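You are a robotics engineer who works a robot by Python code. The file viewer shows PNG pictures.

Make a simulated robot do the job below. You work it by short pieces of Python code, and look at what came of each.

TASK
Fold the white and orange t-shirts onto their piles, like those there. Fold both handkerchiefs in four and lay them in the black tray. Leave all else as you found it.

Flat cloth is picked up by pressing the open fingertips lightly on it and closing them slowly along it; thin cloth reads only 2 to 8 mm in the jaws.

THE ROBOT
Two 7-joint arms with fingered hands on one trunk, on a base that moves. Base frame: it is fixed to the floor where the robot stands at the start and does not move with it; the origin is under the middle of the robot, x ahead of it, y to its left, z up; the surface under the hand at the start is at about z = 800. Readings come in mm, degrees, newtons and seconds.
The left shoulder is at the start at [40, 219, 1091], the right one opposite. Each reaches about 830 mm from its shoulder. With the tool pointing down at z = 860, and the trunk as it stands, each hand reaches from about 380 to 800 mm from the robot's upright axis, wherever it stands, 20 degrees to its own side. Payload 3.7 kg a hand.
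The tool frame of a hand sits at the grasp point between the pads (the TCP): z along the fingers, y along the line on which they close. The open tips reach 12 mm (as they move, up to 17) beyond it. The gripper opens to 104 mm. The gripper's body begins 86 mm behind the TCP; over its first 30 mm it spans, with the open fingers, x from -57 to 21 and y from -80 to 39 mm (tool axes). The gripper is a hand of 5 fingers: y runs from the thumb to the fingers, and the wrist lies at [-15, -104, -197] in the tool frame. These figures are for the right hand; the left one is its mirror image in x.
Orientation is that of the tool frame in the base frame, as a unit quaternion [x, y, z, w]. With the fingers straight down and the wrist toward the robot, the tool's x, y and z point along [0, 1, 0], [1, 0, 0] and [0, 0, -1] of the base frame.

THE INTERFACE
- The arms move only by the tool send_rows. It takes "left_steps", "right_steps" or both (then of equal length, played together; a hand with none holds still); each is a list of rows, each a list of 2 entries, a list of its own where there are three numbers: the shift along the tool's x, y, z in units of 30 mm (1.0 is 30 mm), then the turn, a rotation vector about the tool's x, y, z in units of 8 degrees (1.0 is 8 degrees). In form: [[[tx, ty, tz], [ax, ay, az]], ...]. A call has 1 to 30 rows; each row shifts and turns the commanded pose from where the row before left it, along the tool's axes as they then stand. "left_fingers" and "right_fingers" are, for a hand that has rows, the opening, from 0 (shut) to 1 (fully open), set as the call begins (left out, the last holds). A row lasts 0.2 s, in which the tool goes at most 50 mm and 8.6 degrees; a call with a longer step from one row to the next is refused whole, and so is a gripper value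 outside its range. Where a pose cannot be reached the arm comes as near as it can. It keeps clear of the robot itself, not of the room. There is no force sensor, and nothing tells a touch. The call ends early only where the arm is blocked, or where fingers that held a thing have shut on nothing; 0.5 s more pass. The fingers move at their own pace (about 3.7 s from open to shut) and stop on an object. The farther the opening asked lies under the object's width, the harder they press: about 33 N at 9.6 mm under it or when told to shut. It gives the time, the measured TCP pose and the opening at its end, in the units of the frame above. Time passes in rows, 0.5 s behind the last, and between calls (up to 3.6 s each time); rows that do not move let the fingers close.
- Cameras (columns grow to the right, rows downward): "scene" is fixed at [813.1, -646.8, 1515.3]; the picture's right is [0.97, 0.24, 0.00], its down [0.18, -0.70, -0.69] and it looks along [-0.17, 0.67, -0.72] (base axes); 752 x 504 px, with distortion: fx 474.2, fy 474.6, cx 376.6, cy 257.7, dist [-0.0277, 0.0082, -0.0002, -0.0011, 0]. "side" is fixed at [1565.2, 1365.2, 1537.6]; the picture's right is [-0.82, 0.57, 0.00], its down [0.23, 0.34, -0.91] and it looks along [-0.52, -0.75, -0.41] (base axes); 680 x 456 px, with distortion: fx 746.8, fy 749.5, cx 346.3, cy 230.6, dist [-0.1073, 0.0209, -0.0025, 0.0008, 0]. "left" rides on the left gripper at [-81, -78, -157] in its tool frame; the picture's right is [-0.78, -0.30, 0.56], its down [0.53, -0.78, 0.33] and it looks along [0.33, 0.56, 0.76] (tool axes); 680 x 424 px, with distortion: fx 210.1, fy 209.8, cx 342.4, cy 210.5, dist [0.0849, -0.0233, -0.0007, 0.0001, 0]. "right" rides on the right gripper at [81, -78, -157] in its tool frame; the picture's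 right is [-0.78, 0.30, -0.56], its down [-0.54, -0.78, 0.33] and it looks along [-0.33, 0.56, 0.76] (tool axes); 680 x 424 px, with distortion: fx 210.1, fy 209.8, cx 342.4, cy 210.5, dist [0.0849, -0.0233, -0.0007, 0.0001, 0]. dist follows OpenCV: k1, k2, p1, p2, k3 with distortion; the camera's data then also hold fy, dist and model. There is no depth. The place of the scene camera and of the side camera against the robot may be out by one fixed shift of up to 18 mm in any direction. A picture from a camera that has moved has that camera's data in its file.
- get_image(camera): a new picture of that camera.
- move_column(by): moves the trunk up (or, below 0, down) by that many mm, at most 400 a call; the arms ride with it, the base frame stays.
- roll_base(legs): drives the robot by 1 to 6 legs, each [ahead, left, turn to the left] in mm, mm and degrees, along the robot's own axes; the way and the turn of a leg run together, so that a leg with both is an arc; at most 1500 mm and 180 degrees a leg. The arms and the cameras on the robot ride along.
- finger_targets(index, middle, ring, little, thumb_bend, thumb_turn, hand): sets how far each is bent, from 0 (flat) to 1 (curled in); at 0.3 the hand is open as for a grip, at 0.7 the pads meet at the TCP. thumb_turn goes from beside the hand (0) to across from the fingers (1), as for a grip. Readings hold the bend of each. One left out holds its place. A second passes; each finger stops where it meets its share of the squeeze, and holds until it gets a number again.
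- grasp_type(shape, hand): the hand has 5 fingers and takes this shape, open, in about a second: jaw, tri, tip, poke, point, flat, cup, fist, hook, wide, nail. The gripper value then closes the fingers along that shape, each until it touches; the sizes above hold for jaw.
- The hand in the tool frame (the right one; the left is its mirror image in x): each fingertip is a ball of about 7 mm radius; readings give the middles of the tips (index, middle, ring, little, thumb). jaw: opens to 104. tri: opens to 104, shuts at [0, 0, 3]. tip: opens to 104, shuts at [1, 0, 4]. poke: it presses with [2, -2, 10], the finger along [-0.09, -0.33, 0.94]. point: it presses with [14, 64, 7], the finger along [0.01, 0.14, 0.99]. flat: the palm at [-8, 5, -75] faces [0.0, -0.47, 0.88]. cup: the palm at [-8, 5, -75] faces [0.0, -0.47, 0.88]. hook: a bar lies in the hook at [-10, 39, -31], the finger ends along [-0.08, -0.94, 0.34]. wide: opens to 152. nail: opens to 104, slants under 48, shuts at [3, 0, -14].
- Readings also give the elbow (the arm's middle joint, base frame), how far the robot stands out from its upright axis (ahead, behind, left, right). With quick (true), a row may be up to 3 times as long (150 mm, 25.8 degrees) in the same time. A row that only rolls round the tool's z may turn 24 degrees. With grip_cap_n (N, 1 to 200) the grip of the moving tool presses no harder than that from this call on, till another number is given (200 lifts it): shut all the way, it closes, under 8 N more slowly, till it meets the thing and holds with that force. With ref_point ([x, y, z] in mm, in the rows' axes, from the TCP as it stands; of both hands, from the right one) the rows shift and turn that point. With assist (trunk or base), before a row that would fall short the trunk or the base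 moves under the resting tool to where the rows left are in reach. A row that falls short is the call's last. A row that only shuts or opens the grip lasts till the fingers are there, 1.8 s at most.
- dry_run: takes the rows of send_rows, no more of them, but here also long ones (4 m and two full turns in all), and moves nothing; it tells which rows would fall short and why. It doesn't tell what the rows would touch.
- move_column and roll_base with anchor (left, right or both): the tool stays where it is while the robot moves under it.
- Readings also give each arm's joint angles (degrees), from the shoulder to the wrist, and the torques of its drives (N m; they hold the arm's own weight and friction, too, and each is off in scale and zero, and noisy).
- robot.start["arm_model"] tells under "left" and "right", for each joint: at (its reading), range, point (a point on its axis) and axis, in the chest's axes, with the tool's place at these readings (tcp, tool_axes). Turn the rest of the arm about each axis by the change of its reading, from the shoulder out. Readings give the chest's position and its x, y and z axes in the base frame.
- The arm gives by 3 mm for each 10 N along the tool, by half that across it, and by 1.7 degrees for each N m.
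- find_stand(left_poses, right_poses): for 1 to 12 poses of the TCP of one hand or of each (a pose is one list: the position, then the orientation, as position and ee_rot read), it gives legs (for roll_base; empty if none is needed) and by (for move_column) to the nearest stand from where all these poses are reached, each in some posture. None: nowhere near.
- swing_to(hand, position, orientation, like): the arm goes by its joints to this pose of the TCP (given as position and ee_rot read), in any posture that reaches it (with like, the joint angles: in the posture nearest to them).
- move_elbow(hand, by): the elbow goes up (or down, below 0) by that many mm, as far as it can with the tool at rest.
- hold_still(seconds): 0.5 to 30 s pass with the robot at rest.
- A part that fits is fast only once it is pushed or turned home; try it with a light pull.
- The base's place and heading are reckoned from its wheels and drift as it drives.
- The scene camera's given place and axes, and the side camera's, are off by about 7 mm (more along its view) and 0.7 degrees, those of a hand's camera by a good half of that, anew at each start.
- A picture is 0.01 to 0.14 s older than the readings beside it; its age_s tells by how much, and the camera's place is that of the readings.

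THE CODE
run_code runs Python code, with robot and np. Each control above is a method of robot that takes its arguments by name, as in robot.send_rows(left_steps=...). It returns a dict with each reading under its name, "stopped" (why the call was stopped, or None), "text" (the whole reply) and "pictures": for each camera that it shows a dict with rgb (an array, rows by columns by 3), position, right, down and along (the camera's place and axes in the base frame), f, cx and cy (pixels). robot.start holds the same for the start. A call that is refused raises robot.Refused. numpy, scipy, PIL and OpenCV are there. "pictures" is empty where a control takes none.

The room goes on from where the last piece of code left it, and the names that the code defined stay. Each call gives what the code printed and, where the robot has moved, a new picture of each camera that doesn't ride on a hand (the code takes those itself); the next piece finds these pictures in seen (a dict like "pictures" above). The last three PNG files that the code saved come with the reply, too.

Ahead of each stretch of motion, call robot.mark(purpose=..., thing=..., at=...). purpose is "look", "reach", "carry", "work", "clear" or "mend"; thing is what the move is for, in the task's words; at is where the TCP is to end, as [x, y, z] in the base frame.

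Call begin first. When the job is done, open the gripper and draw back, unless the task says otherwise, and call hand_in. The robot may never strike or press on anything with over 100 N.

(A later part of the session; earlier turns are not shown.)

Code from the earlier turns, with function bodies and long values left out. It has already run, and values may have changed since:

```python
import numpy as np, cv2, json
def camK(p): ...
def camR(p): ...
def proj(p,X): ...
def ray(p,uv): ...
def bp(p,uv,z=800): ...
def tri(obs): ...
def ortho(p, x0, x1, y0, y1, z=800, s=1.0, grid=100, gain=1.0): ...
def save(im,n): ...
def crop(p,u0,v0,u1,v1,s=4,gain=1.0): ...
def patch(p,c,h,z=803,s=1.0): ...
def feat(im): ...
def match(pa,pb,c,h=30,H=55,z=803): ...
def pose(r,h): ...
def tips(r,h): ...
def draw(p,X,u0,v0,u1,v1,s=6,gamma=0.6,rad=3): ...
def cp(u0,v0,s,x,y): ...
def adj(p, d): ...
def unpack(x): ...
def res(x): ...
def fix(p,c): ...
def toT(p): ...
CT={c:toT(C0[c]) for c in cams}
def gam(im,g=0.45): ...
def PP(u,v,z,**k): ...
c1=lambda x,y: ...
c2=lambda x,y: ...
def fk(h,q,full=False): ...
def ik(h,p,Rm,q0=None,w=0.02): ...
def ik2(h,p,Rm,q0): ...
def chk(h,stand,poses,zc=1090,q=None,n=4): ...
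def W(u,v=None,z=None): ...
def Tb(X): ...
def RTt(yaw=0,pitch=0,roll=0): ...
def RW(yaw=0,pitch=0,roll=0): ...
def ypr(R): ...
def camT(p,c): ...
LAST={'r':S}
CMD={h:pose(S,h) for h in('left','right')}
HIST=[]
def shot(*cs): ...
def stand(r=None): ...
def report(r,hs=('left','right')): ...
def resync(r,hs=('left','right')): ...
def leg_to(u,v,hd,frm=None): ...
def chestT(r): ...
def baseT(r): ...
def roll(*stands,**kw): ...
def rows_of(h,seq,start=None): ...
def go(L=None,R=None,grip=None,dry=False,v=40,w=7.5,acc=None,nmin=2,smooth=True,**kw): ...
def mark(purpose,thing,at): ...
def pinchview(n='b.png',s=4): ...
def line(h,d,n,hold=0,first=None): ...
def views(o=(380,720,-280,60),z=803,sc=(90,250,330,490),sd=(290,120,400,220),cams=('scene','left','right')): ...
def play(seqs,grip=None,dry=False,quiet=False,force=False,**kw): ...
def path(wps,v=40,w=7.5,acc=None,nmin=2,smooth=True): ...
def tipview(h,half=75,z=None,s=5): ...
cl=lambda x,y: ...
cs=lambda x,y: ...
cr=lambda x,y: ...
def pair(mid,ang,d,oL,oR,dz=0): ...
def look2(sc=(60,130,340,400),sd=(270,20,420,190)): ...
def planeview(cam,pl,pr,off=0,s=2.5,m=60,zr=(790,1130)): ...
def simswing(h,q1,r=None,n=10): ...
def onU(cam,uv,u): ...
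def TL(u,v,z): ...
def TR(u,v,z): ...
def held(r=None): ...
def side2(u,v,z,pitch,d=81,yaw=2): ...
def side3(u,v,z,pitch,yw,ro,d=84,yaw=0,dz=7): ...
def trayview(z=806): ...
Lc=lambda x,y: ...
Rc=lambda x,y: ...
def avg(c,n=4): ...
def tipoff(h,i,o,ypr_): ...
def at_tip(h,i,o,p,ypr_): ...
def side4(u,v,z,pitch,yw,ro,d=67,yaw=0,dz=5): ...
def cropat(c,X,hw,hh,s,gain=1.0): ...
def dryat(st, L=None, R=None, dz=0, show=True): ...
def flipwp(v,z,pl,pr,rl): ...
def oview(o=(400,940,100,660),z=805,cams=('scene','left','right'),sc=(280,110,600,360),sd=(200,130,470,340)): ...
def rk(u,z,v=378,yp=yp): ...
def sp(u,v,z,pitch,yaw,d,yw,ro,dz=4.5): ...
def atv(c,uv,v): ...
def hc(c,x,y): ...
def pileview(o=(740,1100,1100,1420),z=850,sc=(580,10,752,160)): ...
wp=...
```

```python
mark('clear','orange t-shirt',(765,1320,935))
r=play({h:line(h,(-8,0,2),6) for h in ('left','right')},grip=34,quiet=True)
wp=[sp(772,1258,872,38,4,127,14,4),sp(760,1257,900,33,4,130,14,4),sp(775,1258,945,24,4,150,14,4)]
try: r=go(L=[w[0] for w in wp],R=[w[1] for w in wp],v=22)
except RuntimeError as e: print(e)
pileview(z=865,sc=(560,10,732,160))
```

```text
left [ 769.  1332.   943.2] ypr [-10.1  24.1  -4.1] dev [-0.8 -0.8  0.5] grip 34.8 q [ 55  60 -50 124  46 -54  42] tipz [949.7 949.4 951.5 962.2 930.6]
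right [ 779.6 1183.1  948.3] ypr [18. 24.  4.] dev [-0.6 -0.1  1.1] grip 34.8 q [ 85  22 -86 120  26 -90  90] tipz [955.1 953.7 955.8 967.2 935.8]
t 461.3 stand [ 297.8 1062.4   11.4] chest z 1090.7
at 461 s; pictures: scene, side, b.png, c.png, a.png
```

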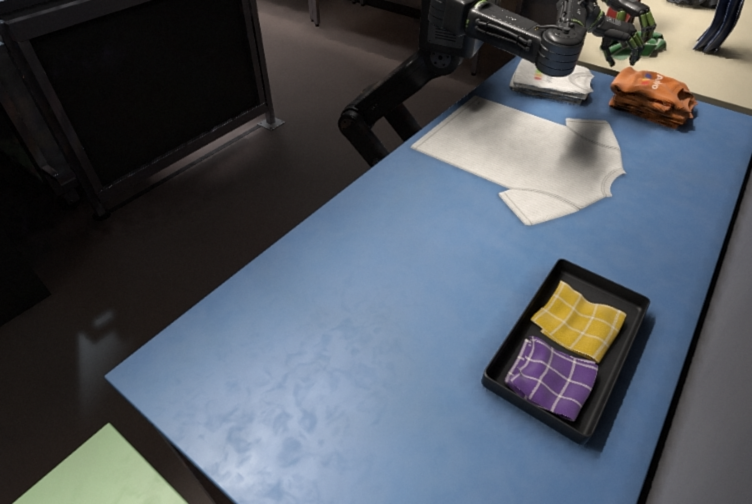

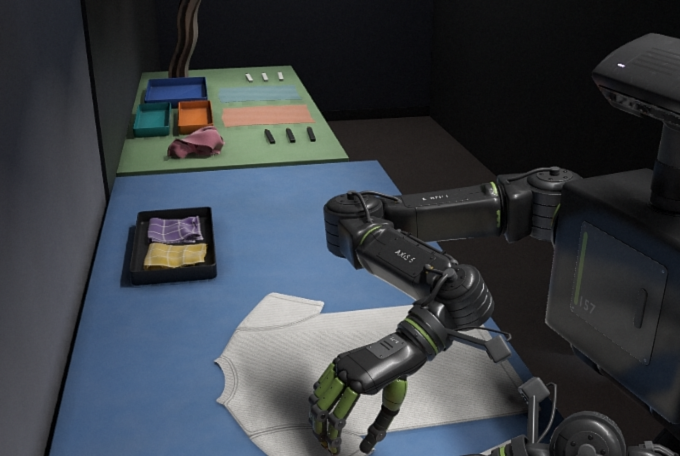

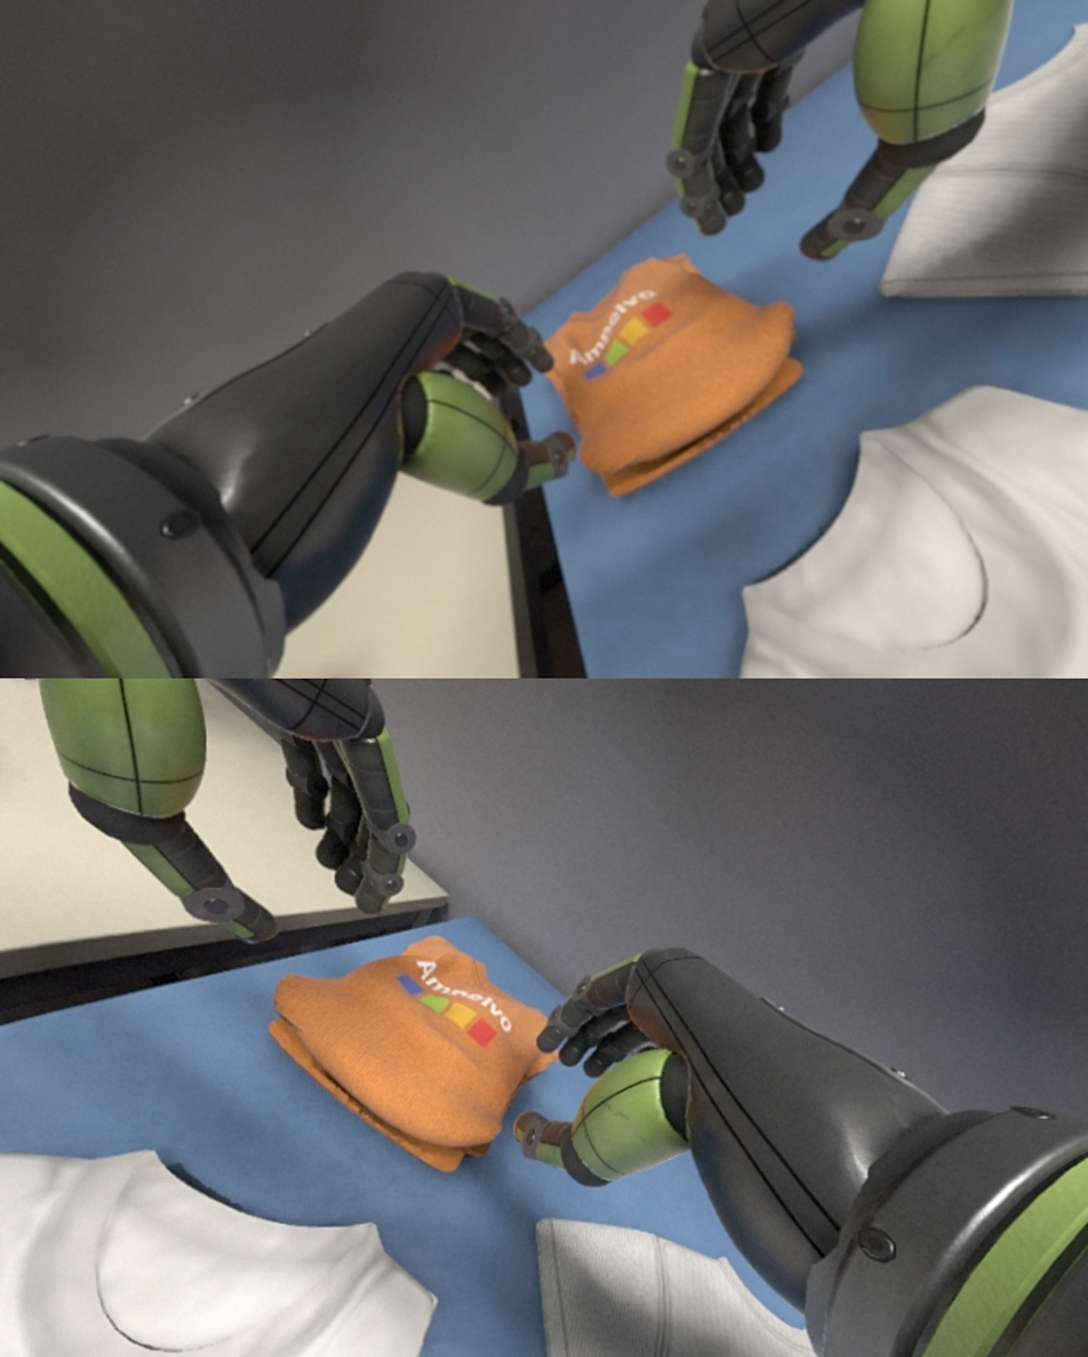

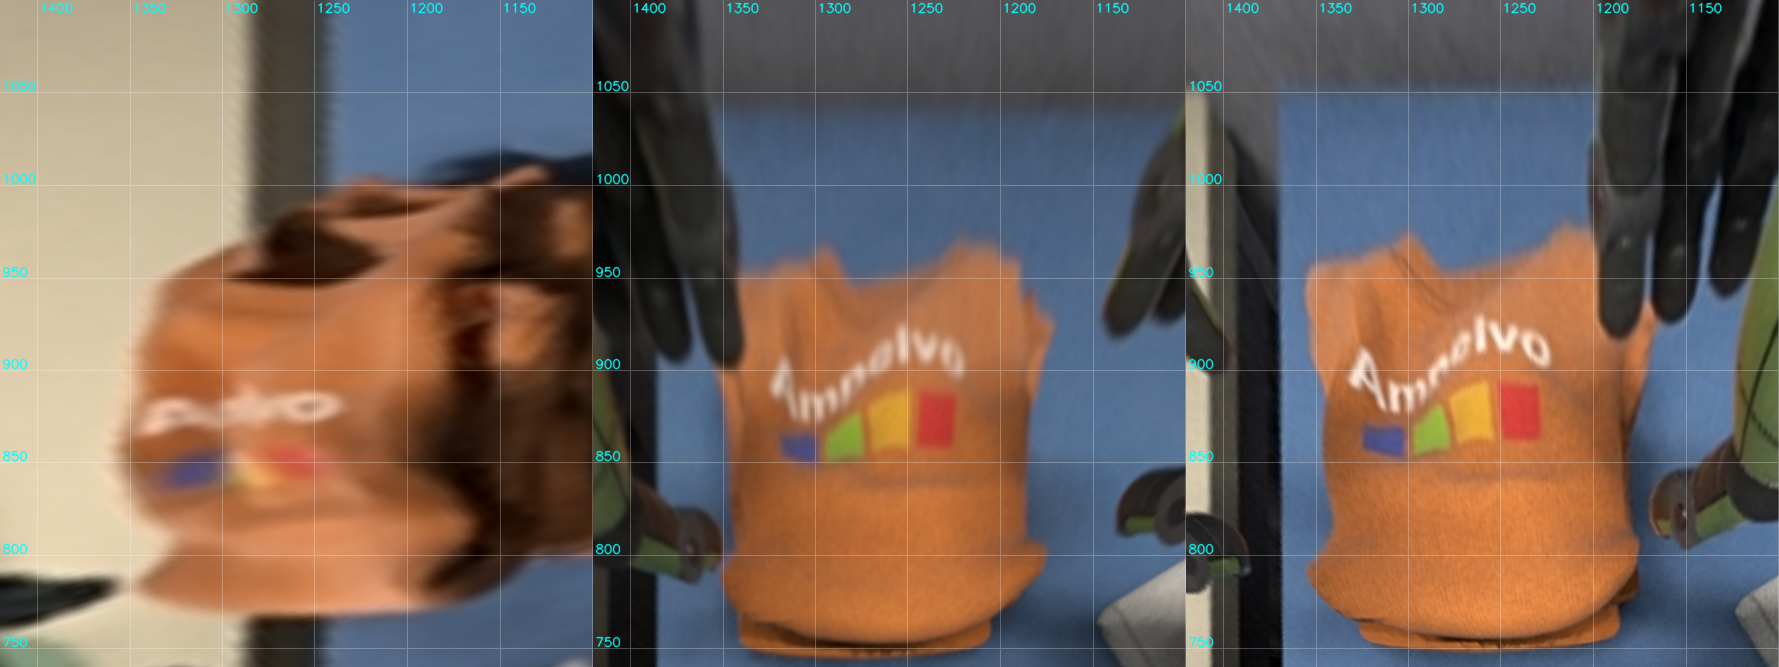

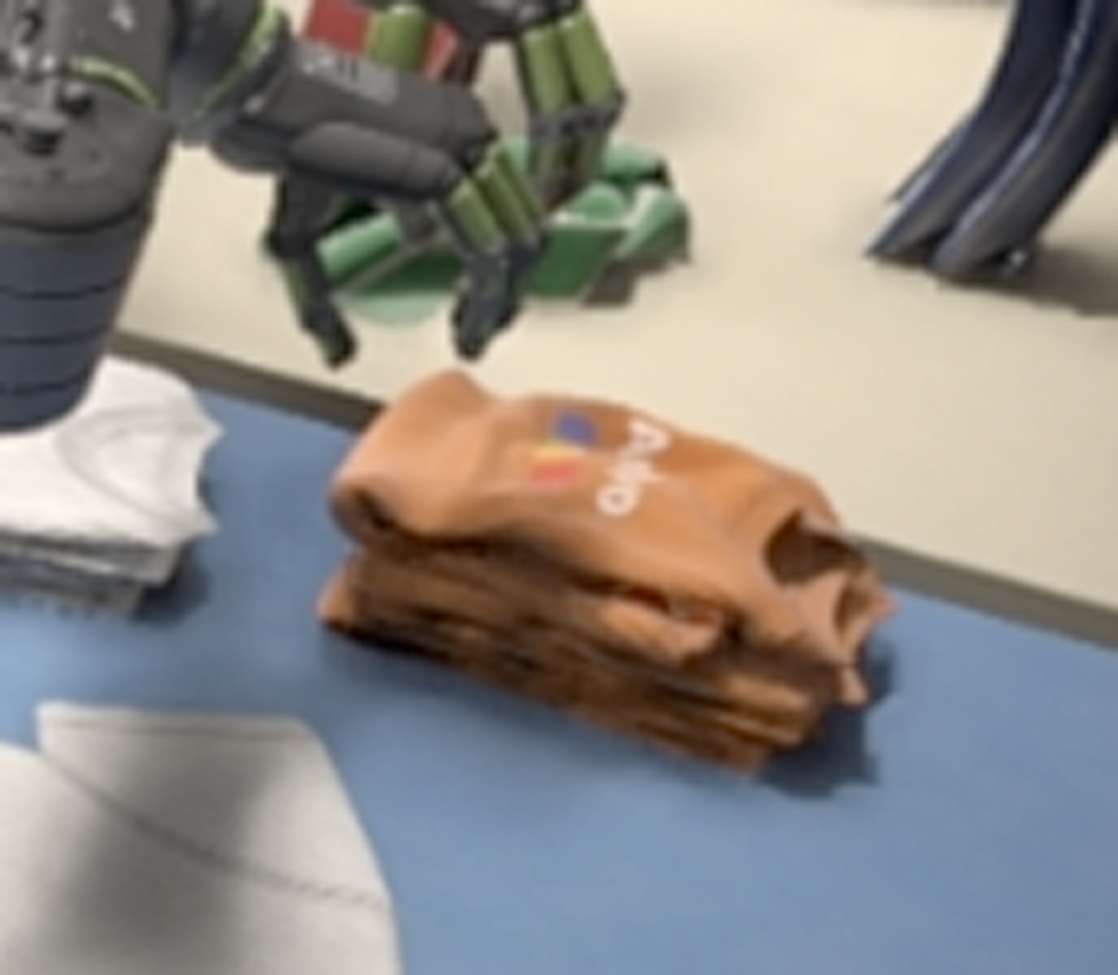

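```python
for h in ('right','left'):
    r=robot.grasp_type(shape='flat',hand=h); LAST['r']=r
resync(r)
wp=[sp(845,1263,880,27,4,128,18,0),sp(858,1264,825,27,4,124,18,0),sp(858,1264,786,27,4,124,18,0)]
mark('work','orange t-shirt',wp[-1][0])
r=go(L=[w[0] for w in wp],R=[w[1] for w in wp],v=22)
for h in ('left','right'): print(r[h+'_bend'],r[h+'_joint torques'])
pileview(z=850,sc=(560,10,732,160))
```

```text
left [ 853.2 1324.8  789.1] ypr [-13.9  27.3  -0. ] dev [-0.5 -1.   5.4] grip 0.0 q [ 43  44 -57  97  26 -32  36] tipz [852.3 855.6 856.5 851.7 856.7]
right [ 862.7 1203.2  795.1] ypr [21.6 27.9  0.7] dev [0.4 1.1 6.9] grip 0.0 q [ 70  19 -97  94   3 -66  92] tipz [862.9 862.3 863.5 861.4 864.9]
t 465.8 stand [ 297.8 1062.4   11.4] chest z 1090.0
[0.0, 0.0, 0.0, 0.02, 0.32, 0.0] [13.34, 5.84, 1.63, 2.1, -0.1, -0.69, -0.43]
[0.0, 0.0, 0.0, 0.0, 0.7, 0.0] [8.92, 0.81, 1.13, 0.08, 0.8, 0.03, -0.47]
at 467 s; pictures: scene, side, b.png, c.png, a.png
```

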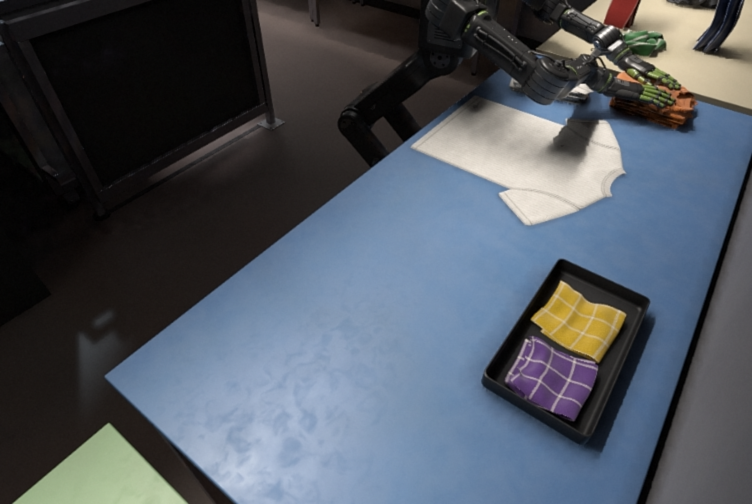

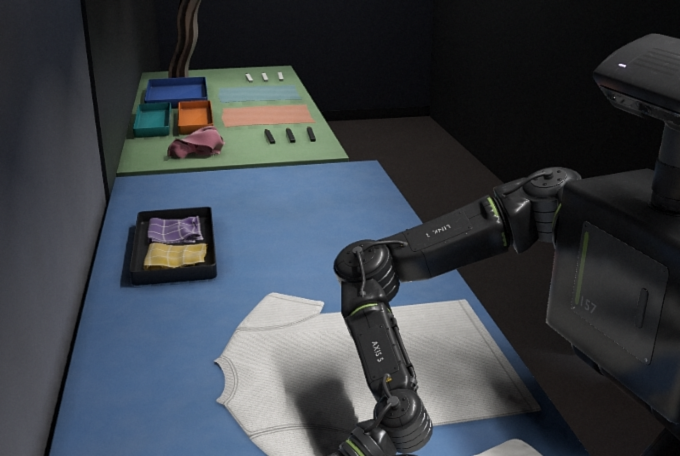

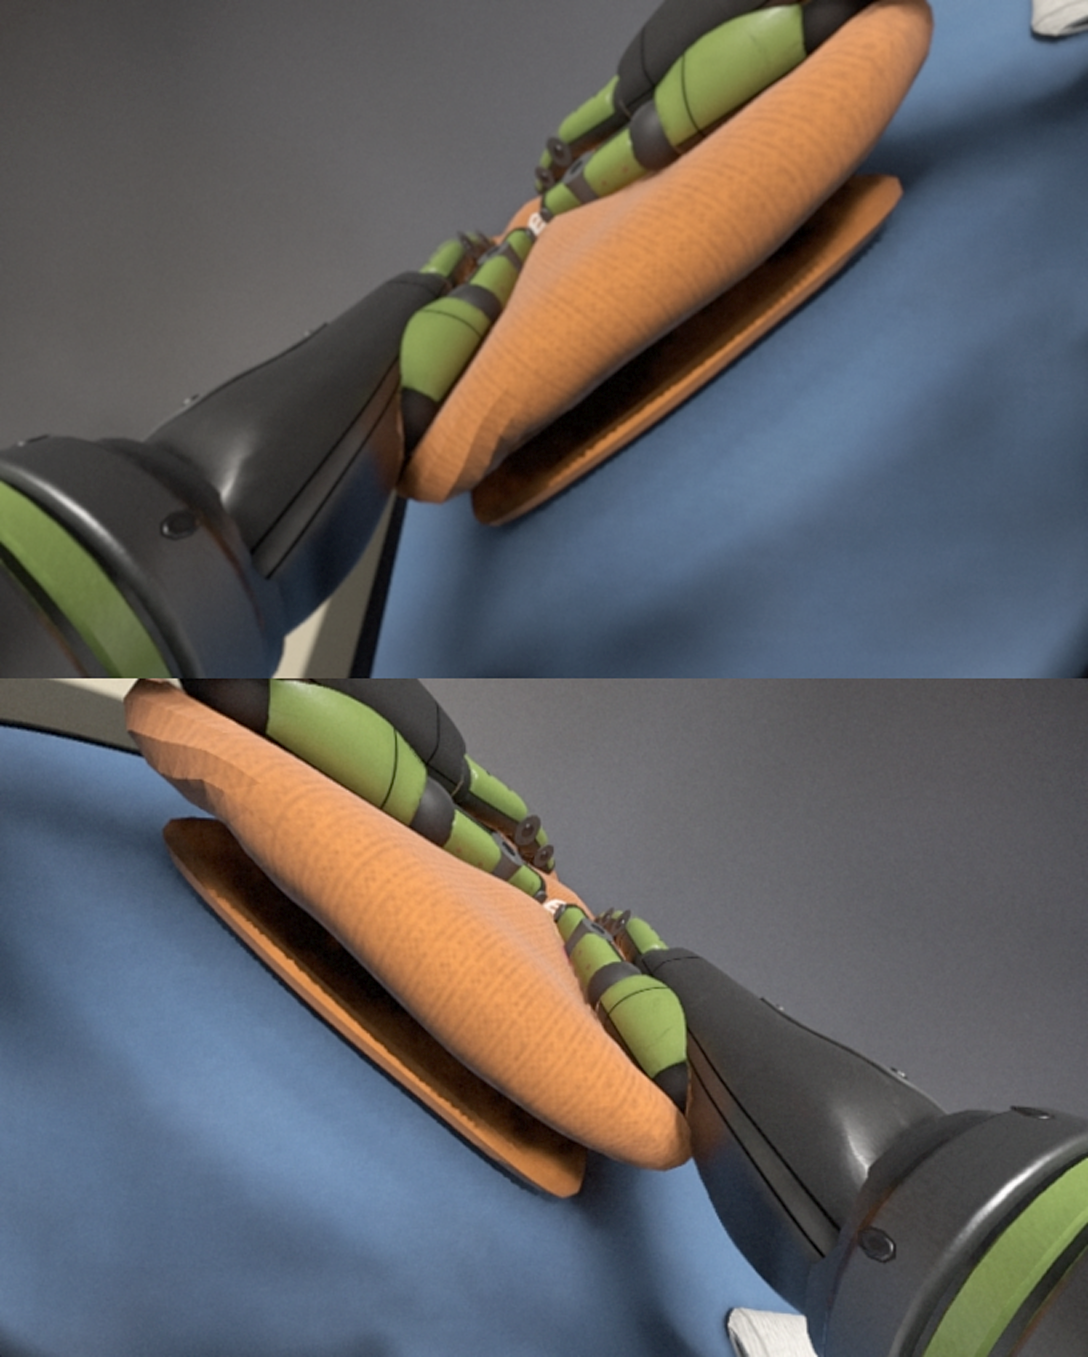

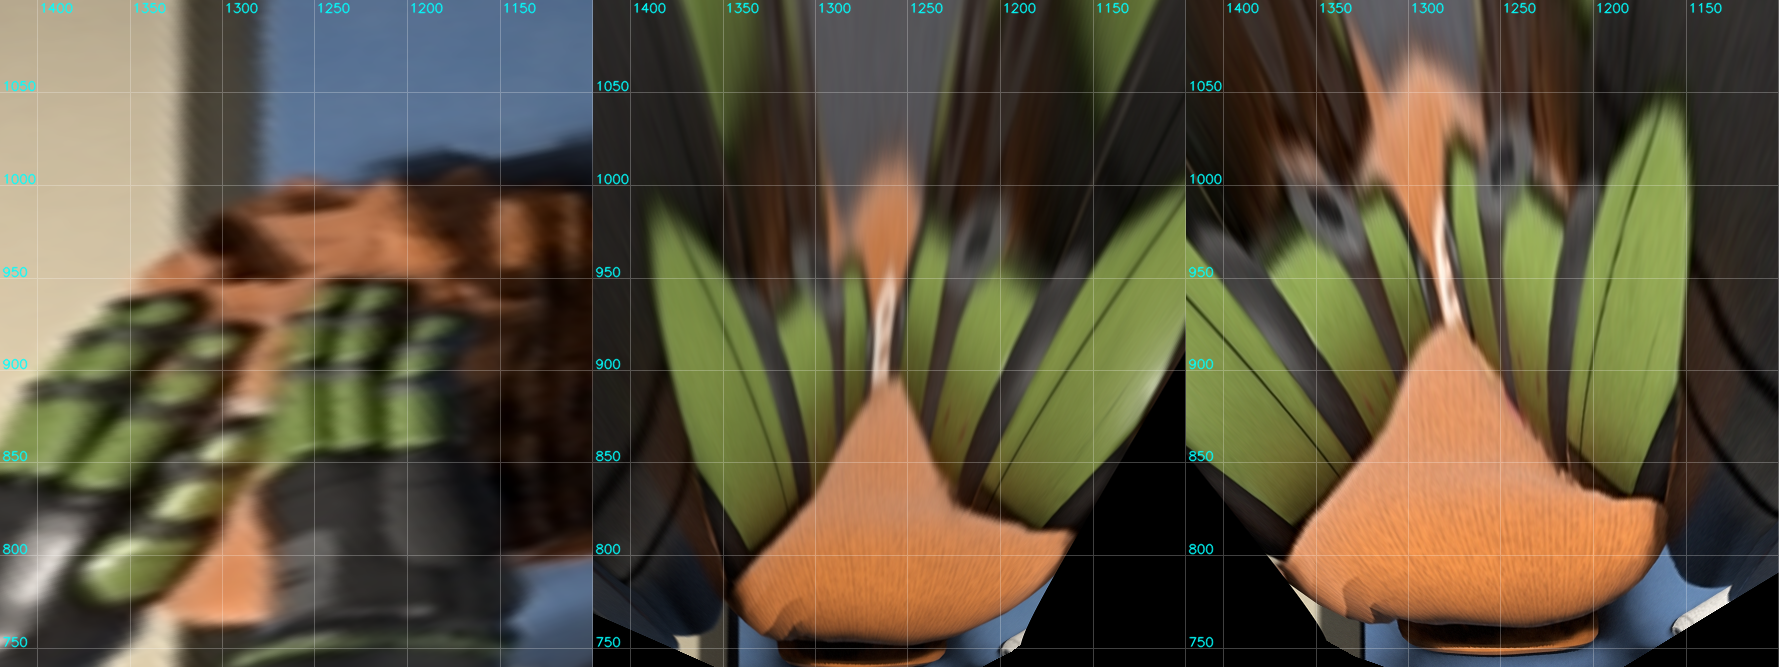

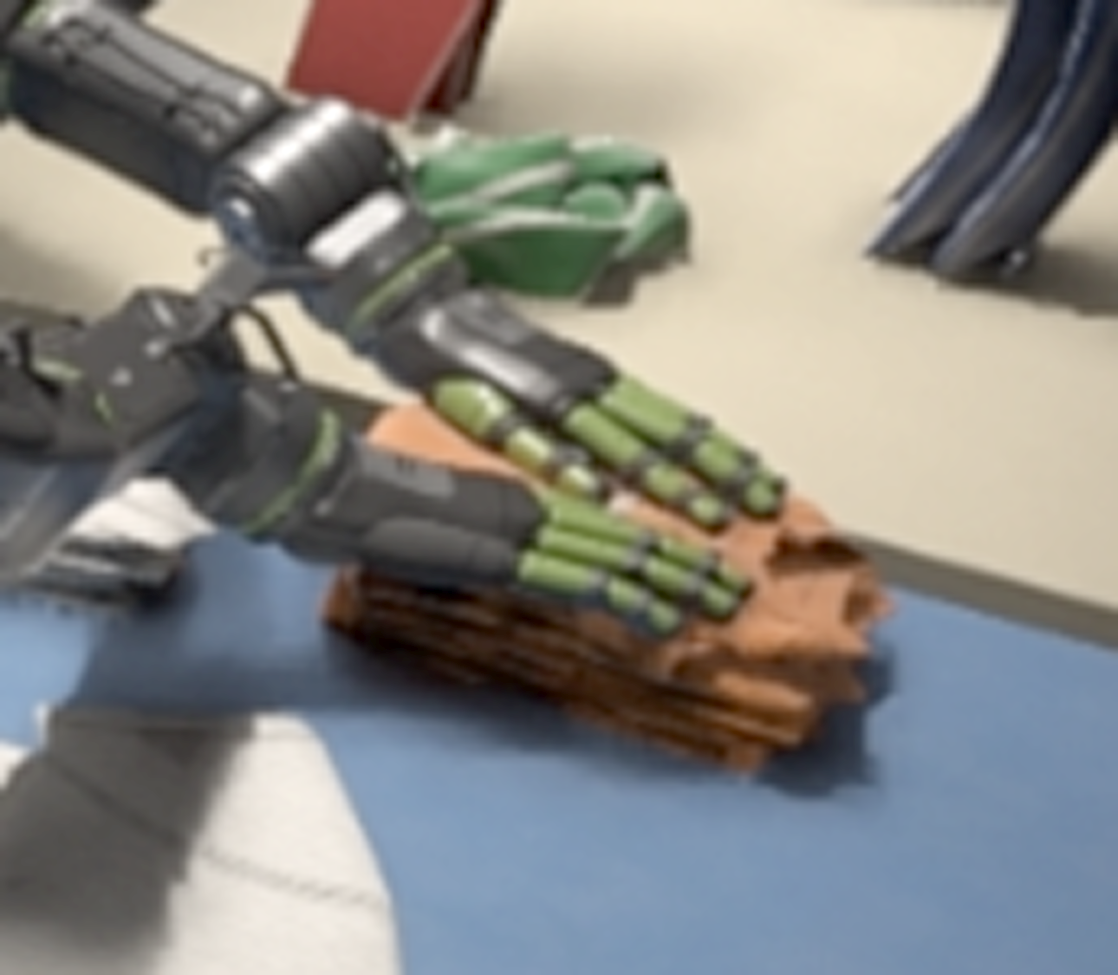

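```python
import inspect
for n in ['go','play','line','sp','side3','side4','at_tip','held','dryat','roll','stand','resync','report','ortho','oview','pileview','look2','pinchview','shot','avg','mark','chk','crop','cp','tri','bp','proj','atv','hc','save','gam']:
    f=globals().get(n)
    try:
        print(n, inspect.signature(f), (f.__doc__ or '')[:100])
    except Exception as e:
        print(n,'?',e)
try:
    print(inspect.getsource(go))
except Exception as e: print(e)
report(LAST['r'])
print(stand())
```

```text
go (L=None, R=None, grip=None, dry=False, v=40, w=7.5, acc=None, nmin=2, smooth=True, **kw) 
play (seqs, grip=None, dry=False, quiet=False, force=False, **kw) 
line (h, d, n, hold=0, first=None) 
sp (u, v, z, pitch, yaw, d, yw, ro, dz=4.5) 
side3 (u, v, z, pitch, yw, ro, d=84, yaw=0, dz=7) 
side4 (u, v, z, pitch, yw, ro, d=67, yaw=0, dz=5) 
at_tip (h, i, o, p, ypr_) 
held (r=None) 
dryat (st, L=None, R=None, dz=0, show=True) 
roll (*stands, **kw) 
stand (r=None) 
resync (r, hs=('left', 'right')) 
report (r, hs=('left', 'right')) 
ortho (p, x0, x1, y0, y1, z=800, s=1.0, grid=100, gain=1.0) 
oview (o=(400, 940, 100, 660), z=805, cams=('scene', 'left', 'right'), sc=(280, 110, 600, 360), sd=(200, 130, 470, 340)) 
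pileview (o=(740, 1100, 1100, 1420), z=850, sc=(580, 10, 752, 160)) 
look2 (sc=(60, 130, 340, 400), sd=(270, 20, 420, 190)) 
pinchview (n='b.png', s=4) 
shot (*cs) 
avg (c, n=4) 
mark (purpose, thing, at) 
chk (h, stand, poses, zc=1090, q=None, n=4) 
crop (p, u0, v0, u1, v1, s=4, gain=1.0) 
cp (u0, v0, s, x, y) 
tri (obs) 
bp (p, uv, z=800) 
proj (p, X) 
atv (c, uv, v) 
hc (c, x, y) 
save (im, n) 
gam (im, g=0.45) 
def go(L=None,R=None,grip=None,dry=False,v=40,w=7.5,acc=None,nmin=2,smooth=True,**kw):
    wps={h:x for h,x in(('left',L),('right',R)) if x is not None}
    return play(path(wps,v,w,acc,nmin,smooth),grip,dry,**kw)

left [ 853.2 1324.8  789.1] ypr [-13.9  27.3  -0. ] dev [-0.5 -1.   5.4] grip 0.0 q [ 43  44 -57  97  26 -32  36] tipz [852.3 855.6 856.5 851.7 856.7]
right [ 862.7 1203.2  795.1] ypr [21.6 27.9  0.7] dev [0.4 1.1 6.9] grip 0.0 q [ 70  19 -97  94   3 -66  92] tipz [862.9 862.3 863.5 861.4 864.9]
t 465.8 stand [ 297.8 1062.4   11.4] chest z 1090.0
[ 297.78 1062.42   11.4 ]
at 467 s; pictures: none, as the robot has not moved
```

```python
mark('clear','orange t-shirt',(760,1250,950))
l=Tb(CMD['left'][0]); r_=Tb(CMD['right'][0])
print(l,r_)
go(L=[(l[0],l[1],835,-14,27,0),(l[0]-20,l[1]-5,890,-10,24,0),(l[0]-100,l[1]-15,950,0,15,0)],
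   R=[(r_[0],r_[1],840,22,27,0),(r_[0]-20,r_[1]-15,895,20,24,0),(r_[0]-100,r_[1]-90,950,15,15,0)])
pileview()
```

```text
[ 853.68 1325.85  783.75] [ 862.32 1202.15  788.25]
left [ 754.  1311.5  950.3] ypr [-0.  15.   0.2] dev [0.3 0.6 0.3] grip 0.0 q [ 62  48 -52 127  41 -84  53] tipz [ 999.8  995.5  991.  1001.2 1011.1]
right [ 762.  1111.8  949.3] ypr [15.1 15.2  0. ] dev [-0.3 -0.3 -0.7] grip 0.0 q [ 88  30 -83 127  40 -96  87] tipz [ 999.3  995.1  998.1 1003.6 1009.8]
t 469.0 stand [ 297.8 1062.4   11.4] chest z 1089.4
at 469 s; pictures: scene, side, b.png, c.png, a.png
```

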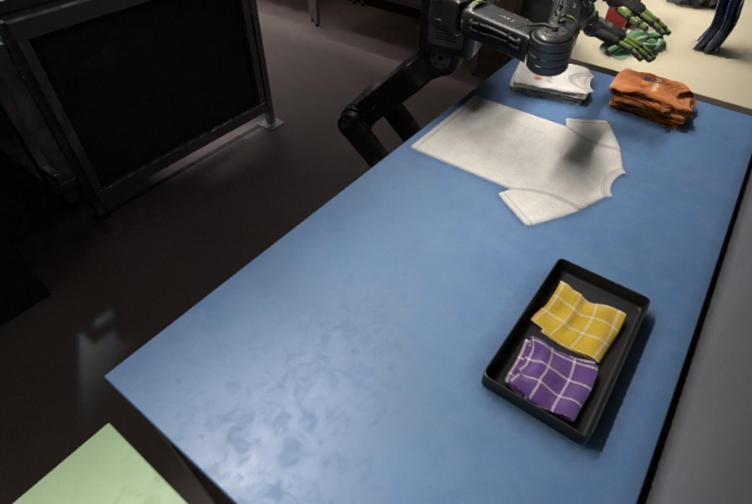

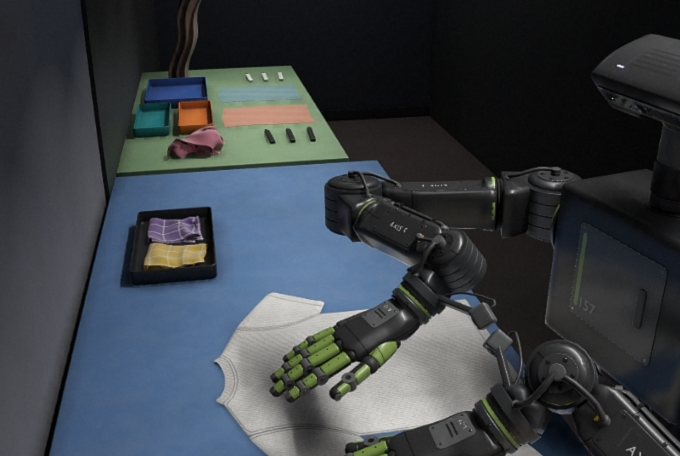

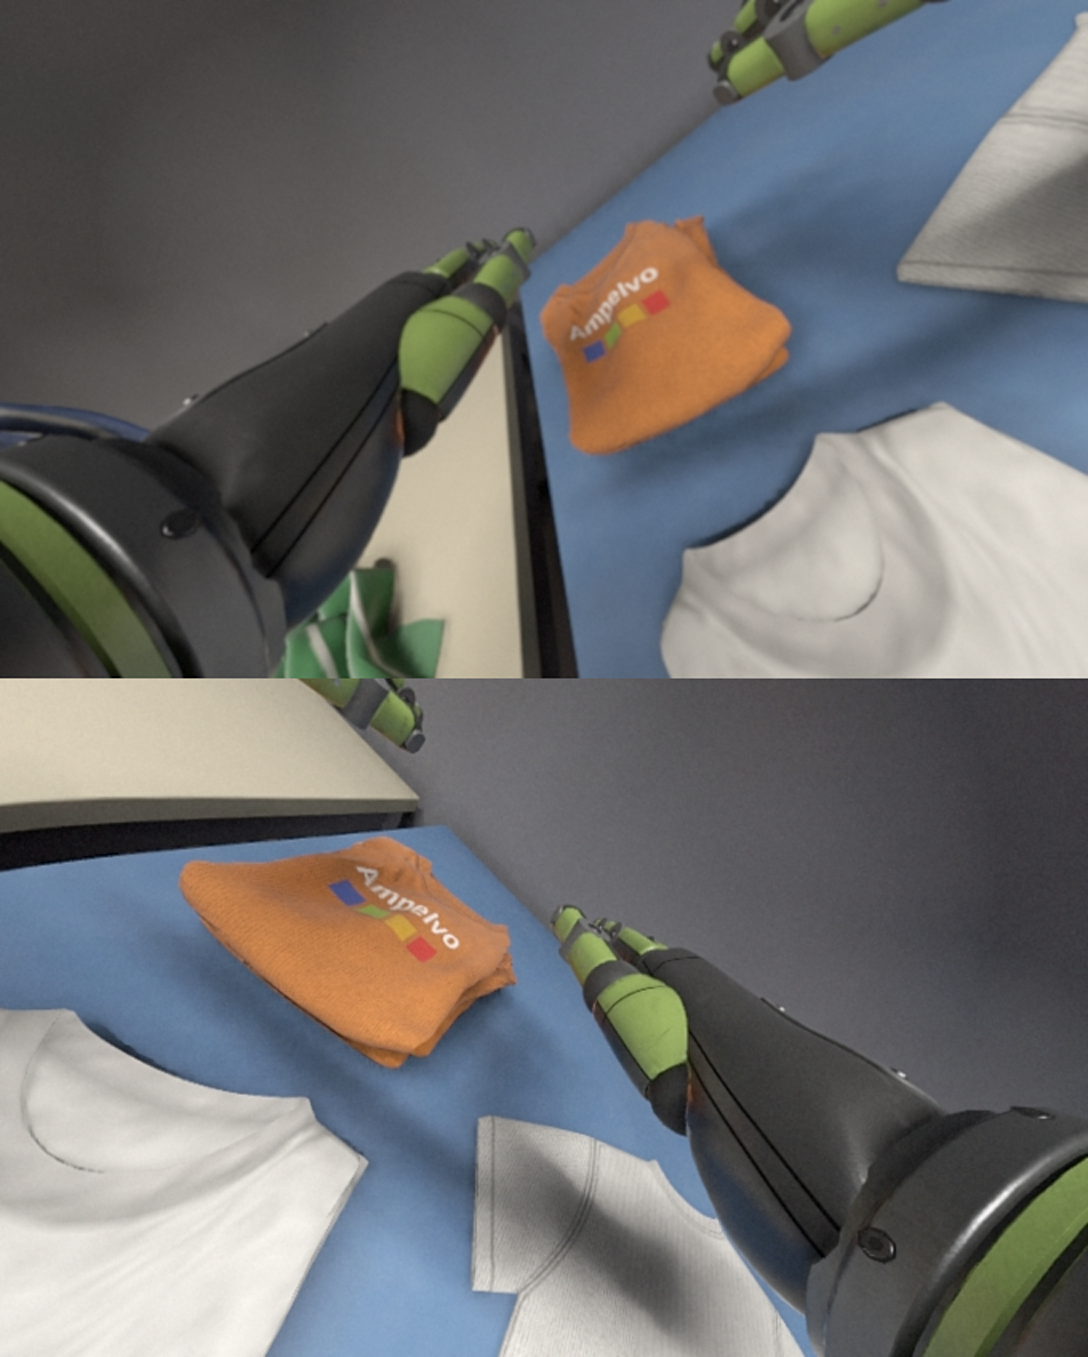

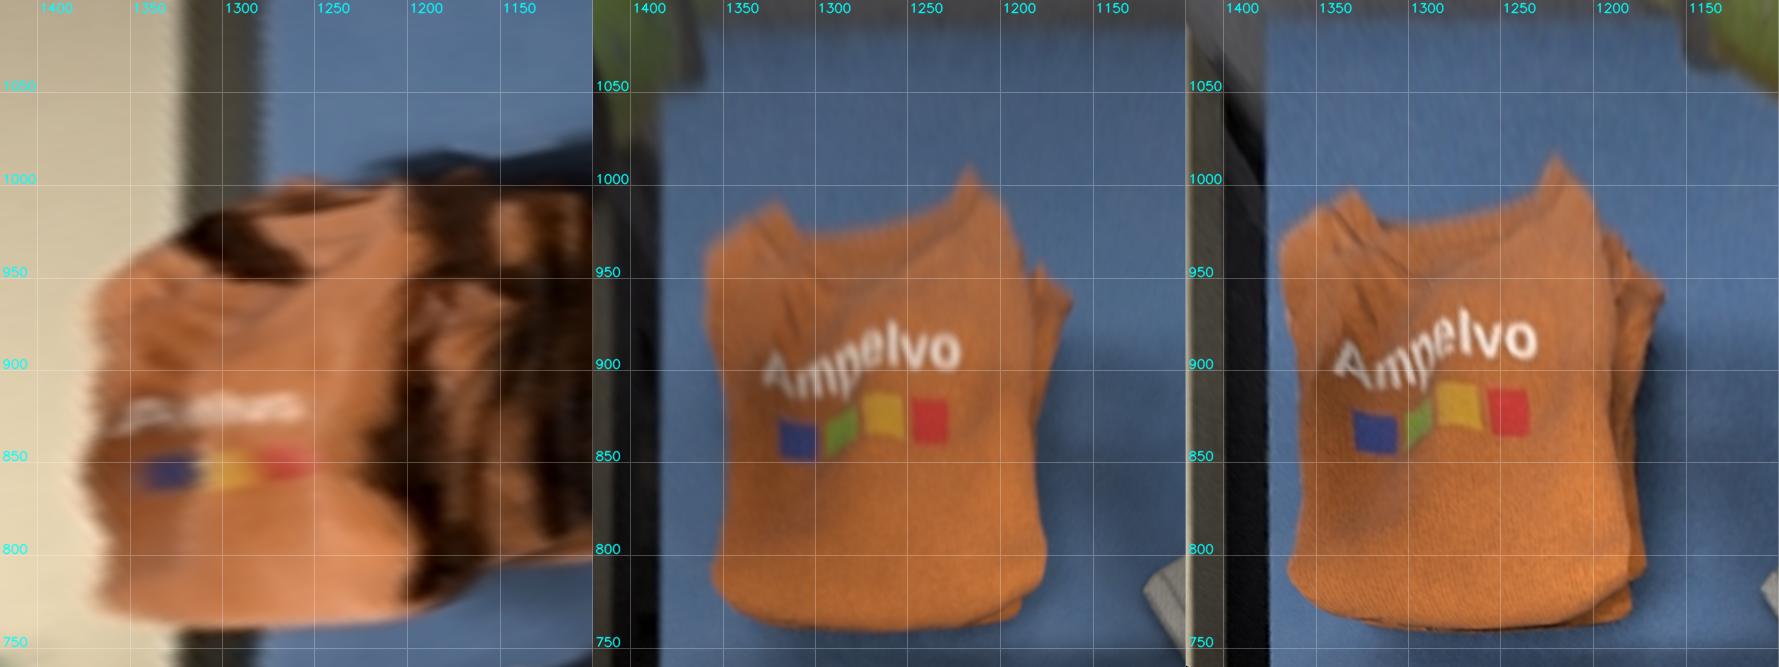

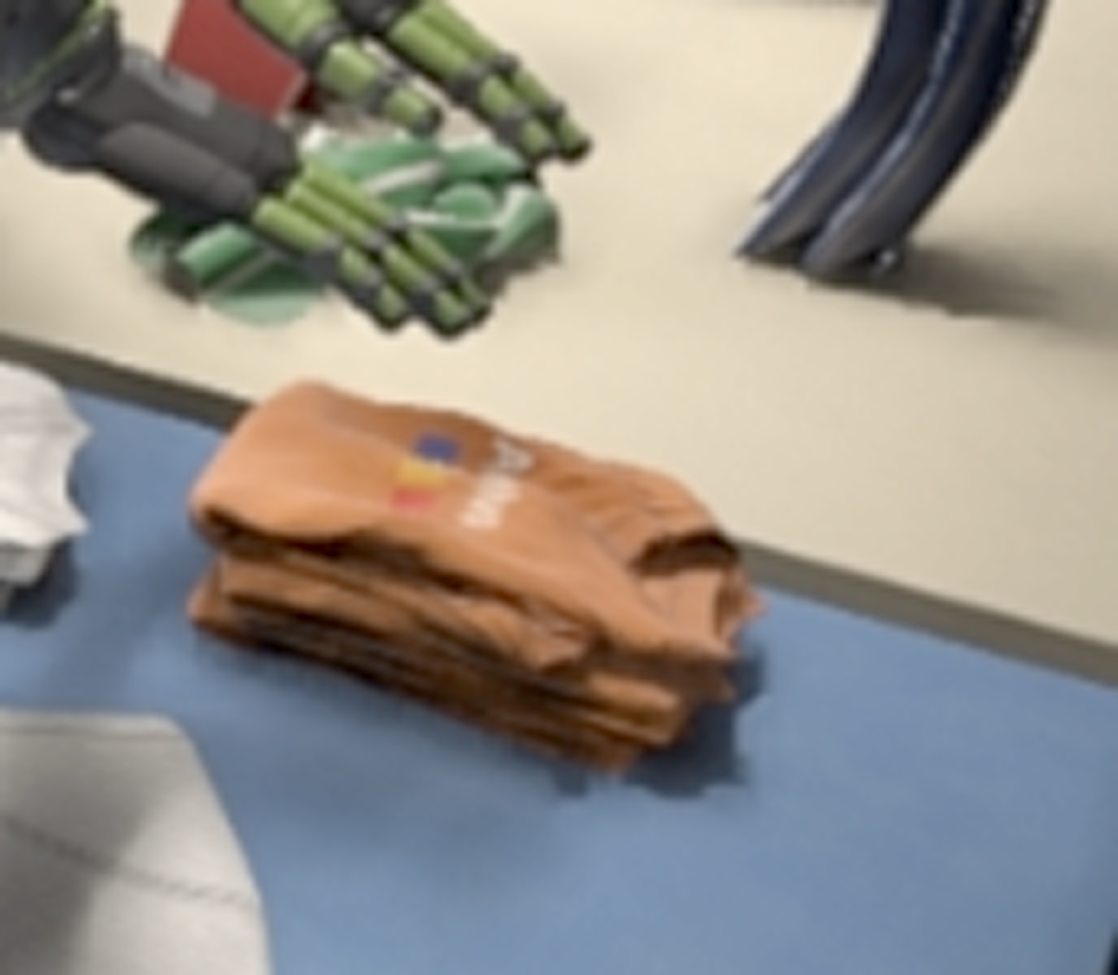

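```python
for c in ('scene','side','left','right'): avg(c,3)
o=(380,1000,470,1150)
save(np.hstack([ortho(CT[c],*o,z=803,s=1.35,grid=50) for c in ('scene','side')]),'a.png')
save(np.hstack([ortho(CT[c],*o,z=803,s=1.35,grid=50) for c in ('left','right')]),'c.png')
```

```text
at 469 s; pictures: a.png, c.png
```

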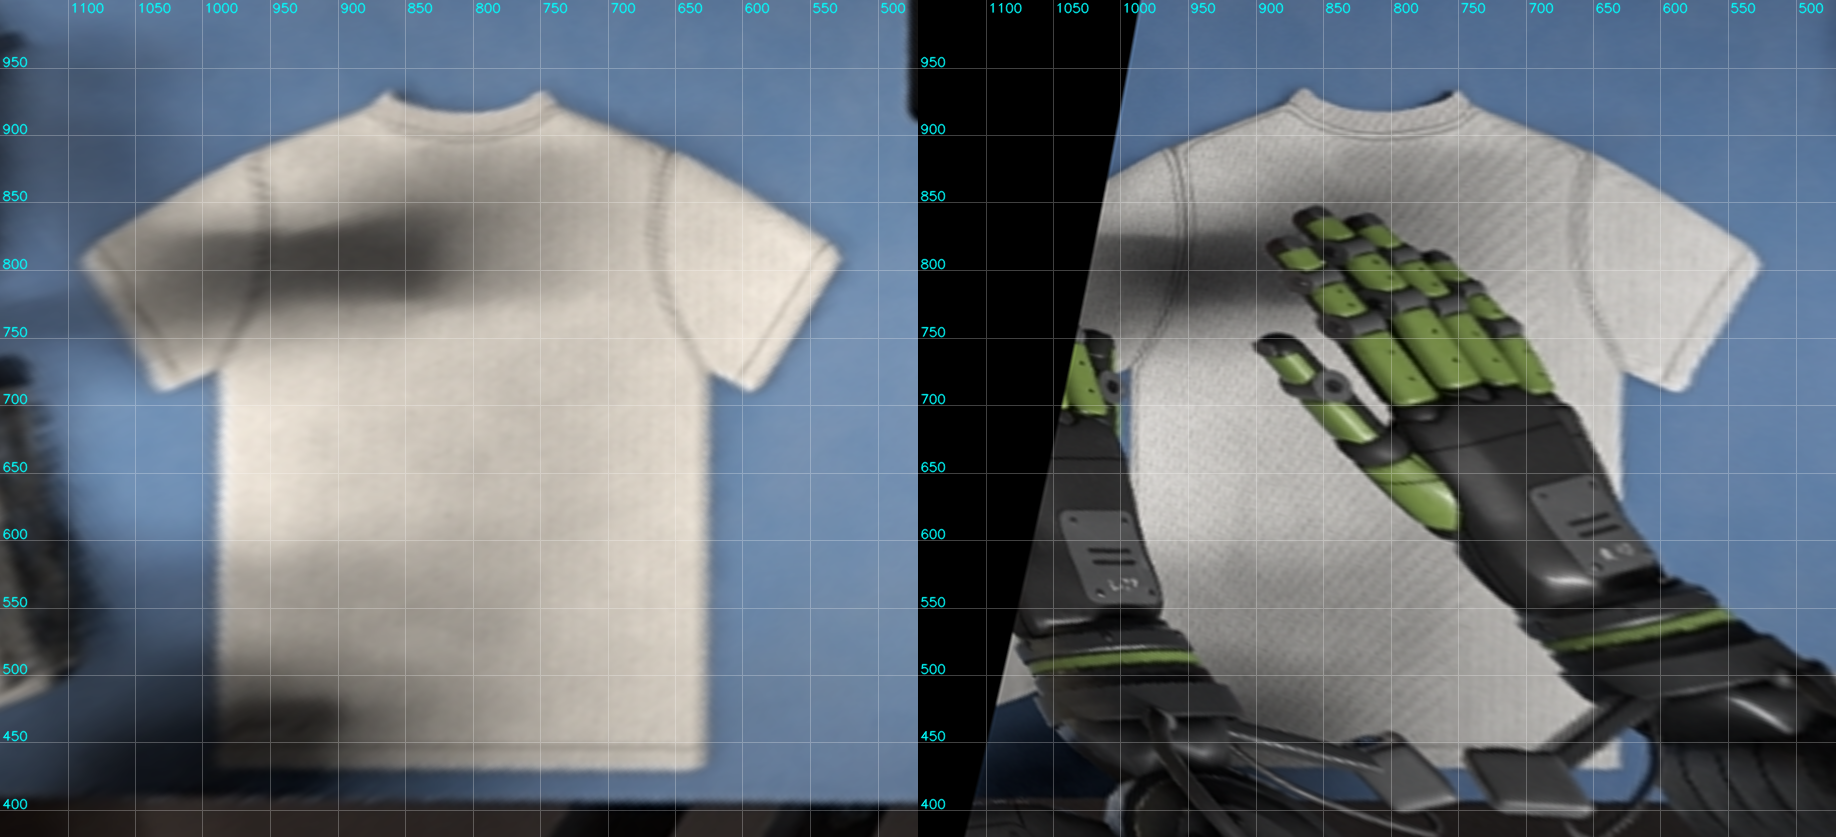

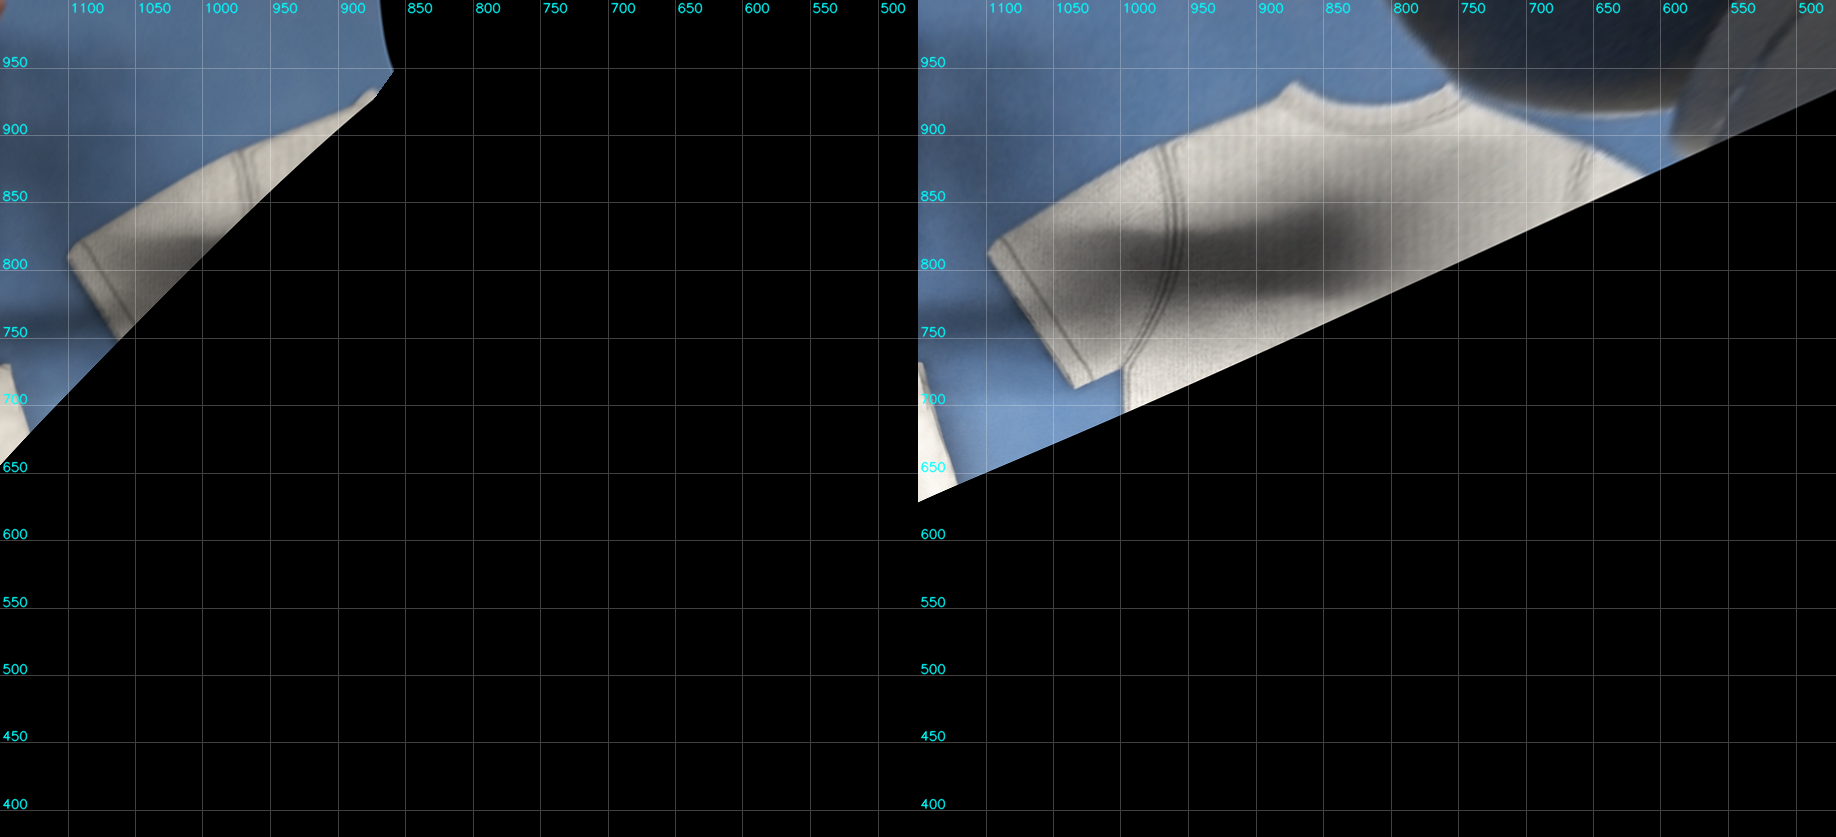

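```python
idx=[i for i,(c,a,b) in enumerate(HIST) if c=='scene']
print(len(HIST),len(idx))
sel=idx[-60:]
# drop near duplicates
keep=[sel[0]]
for i in sel[1:]:
    if np.abs(HIST[i][1]['rgb'].astype(int)-HIST[keep[-1]][1]['rgb'].astype(int)).mean()>4.5: keep.append(i)
print(keep)
tiles=[]
for i in keep[:30]:
    t=HIST[i][1]['rgb'][110:450,60:460].copy(); t=cv2.resize(t,(360,306)); cv2.putText(t,str(i),(4,20),0,0.7,(0,255,255),2); tiles.append(t)
while len(tiles)%5: tiles.append(np.zeros_like(tiles[0]))
save(np.vstack([np.hstack(tiles[i:i+5]) for i in range(0,len(tiles),5)]),'a.png')
```

```text
658 162
[402, 432, 436, 440, 448, 452, 456, 476, 496, 500, 504, 508, 512, 518, 522, 526, 530, 534, 538, 544, 548, 552, 556, 564, 568, 572, 576, 582, 586, 590, 594, 606, 614]
at 469 s; pictures: a.png
```

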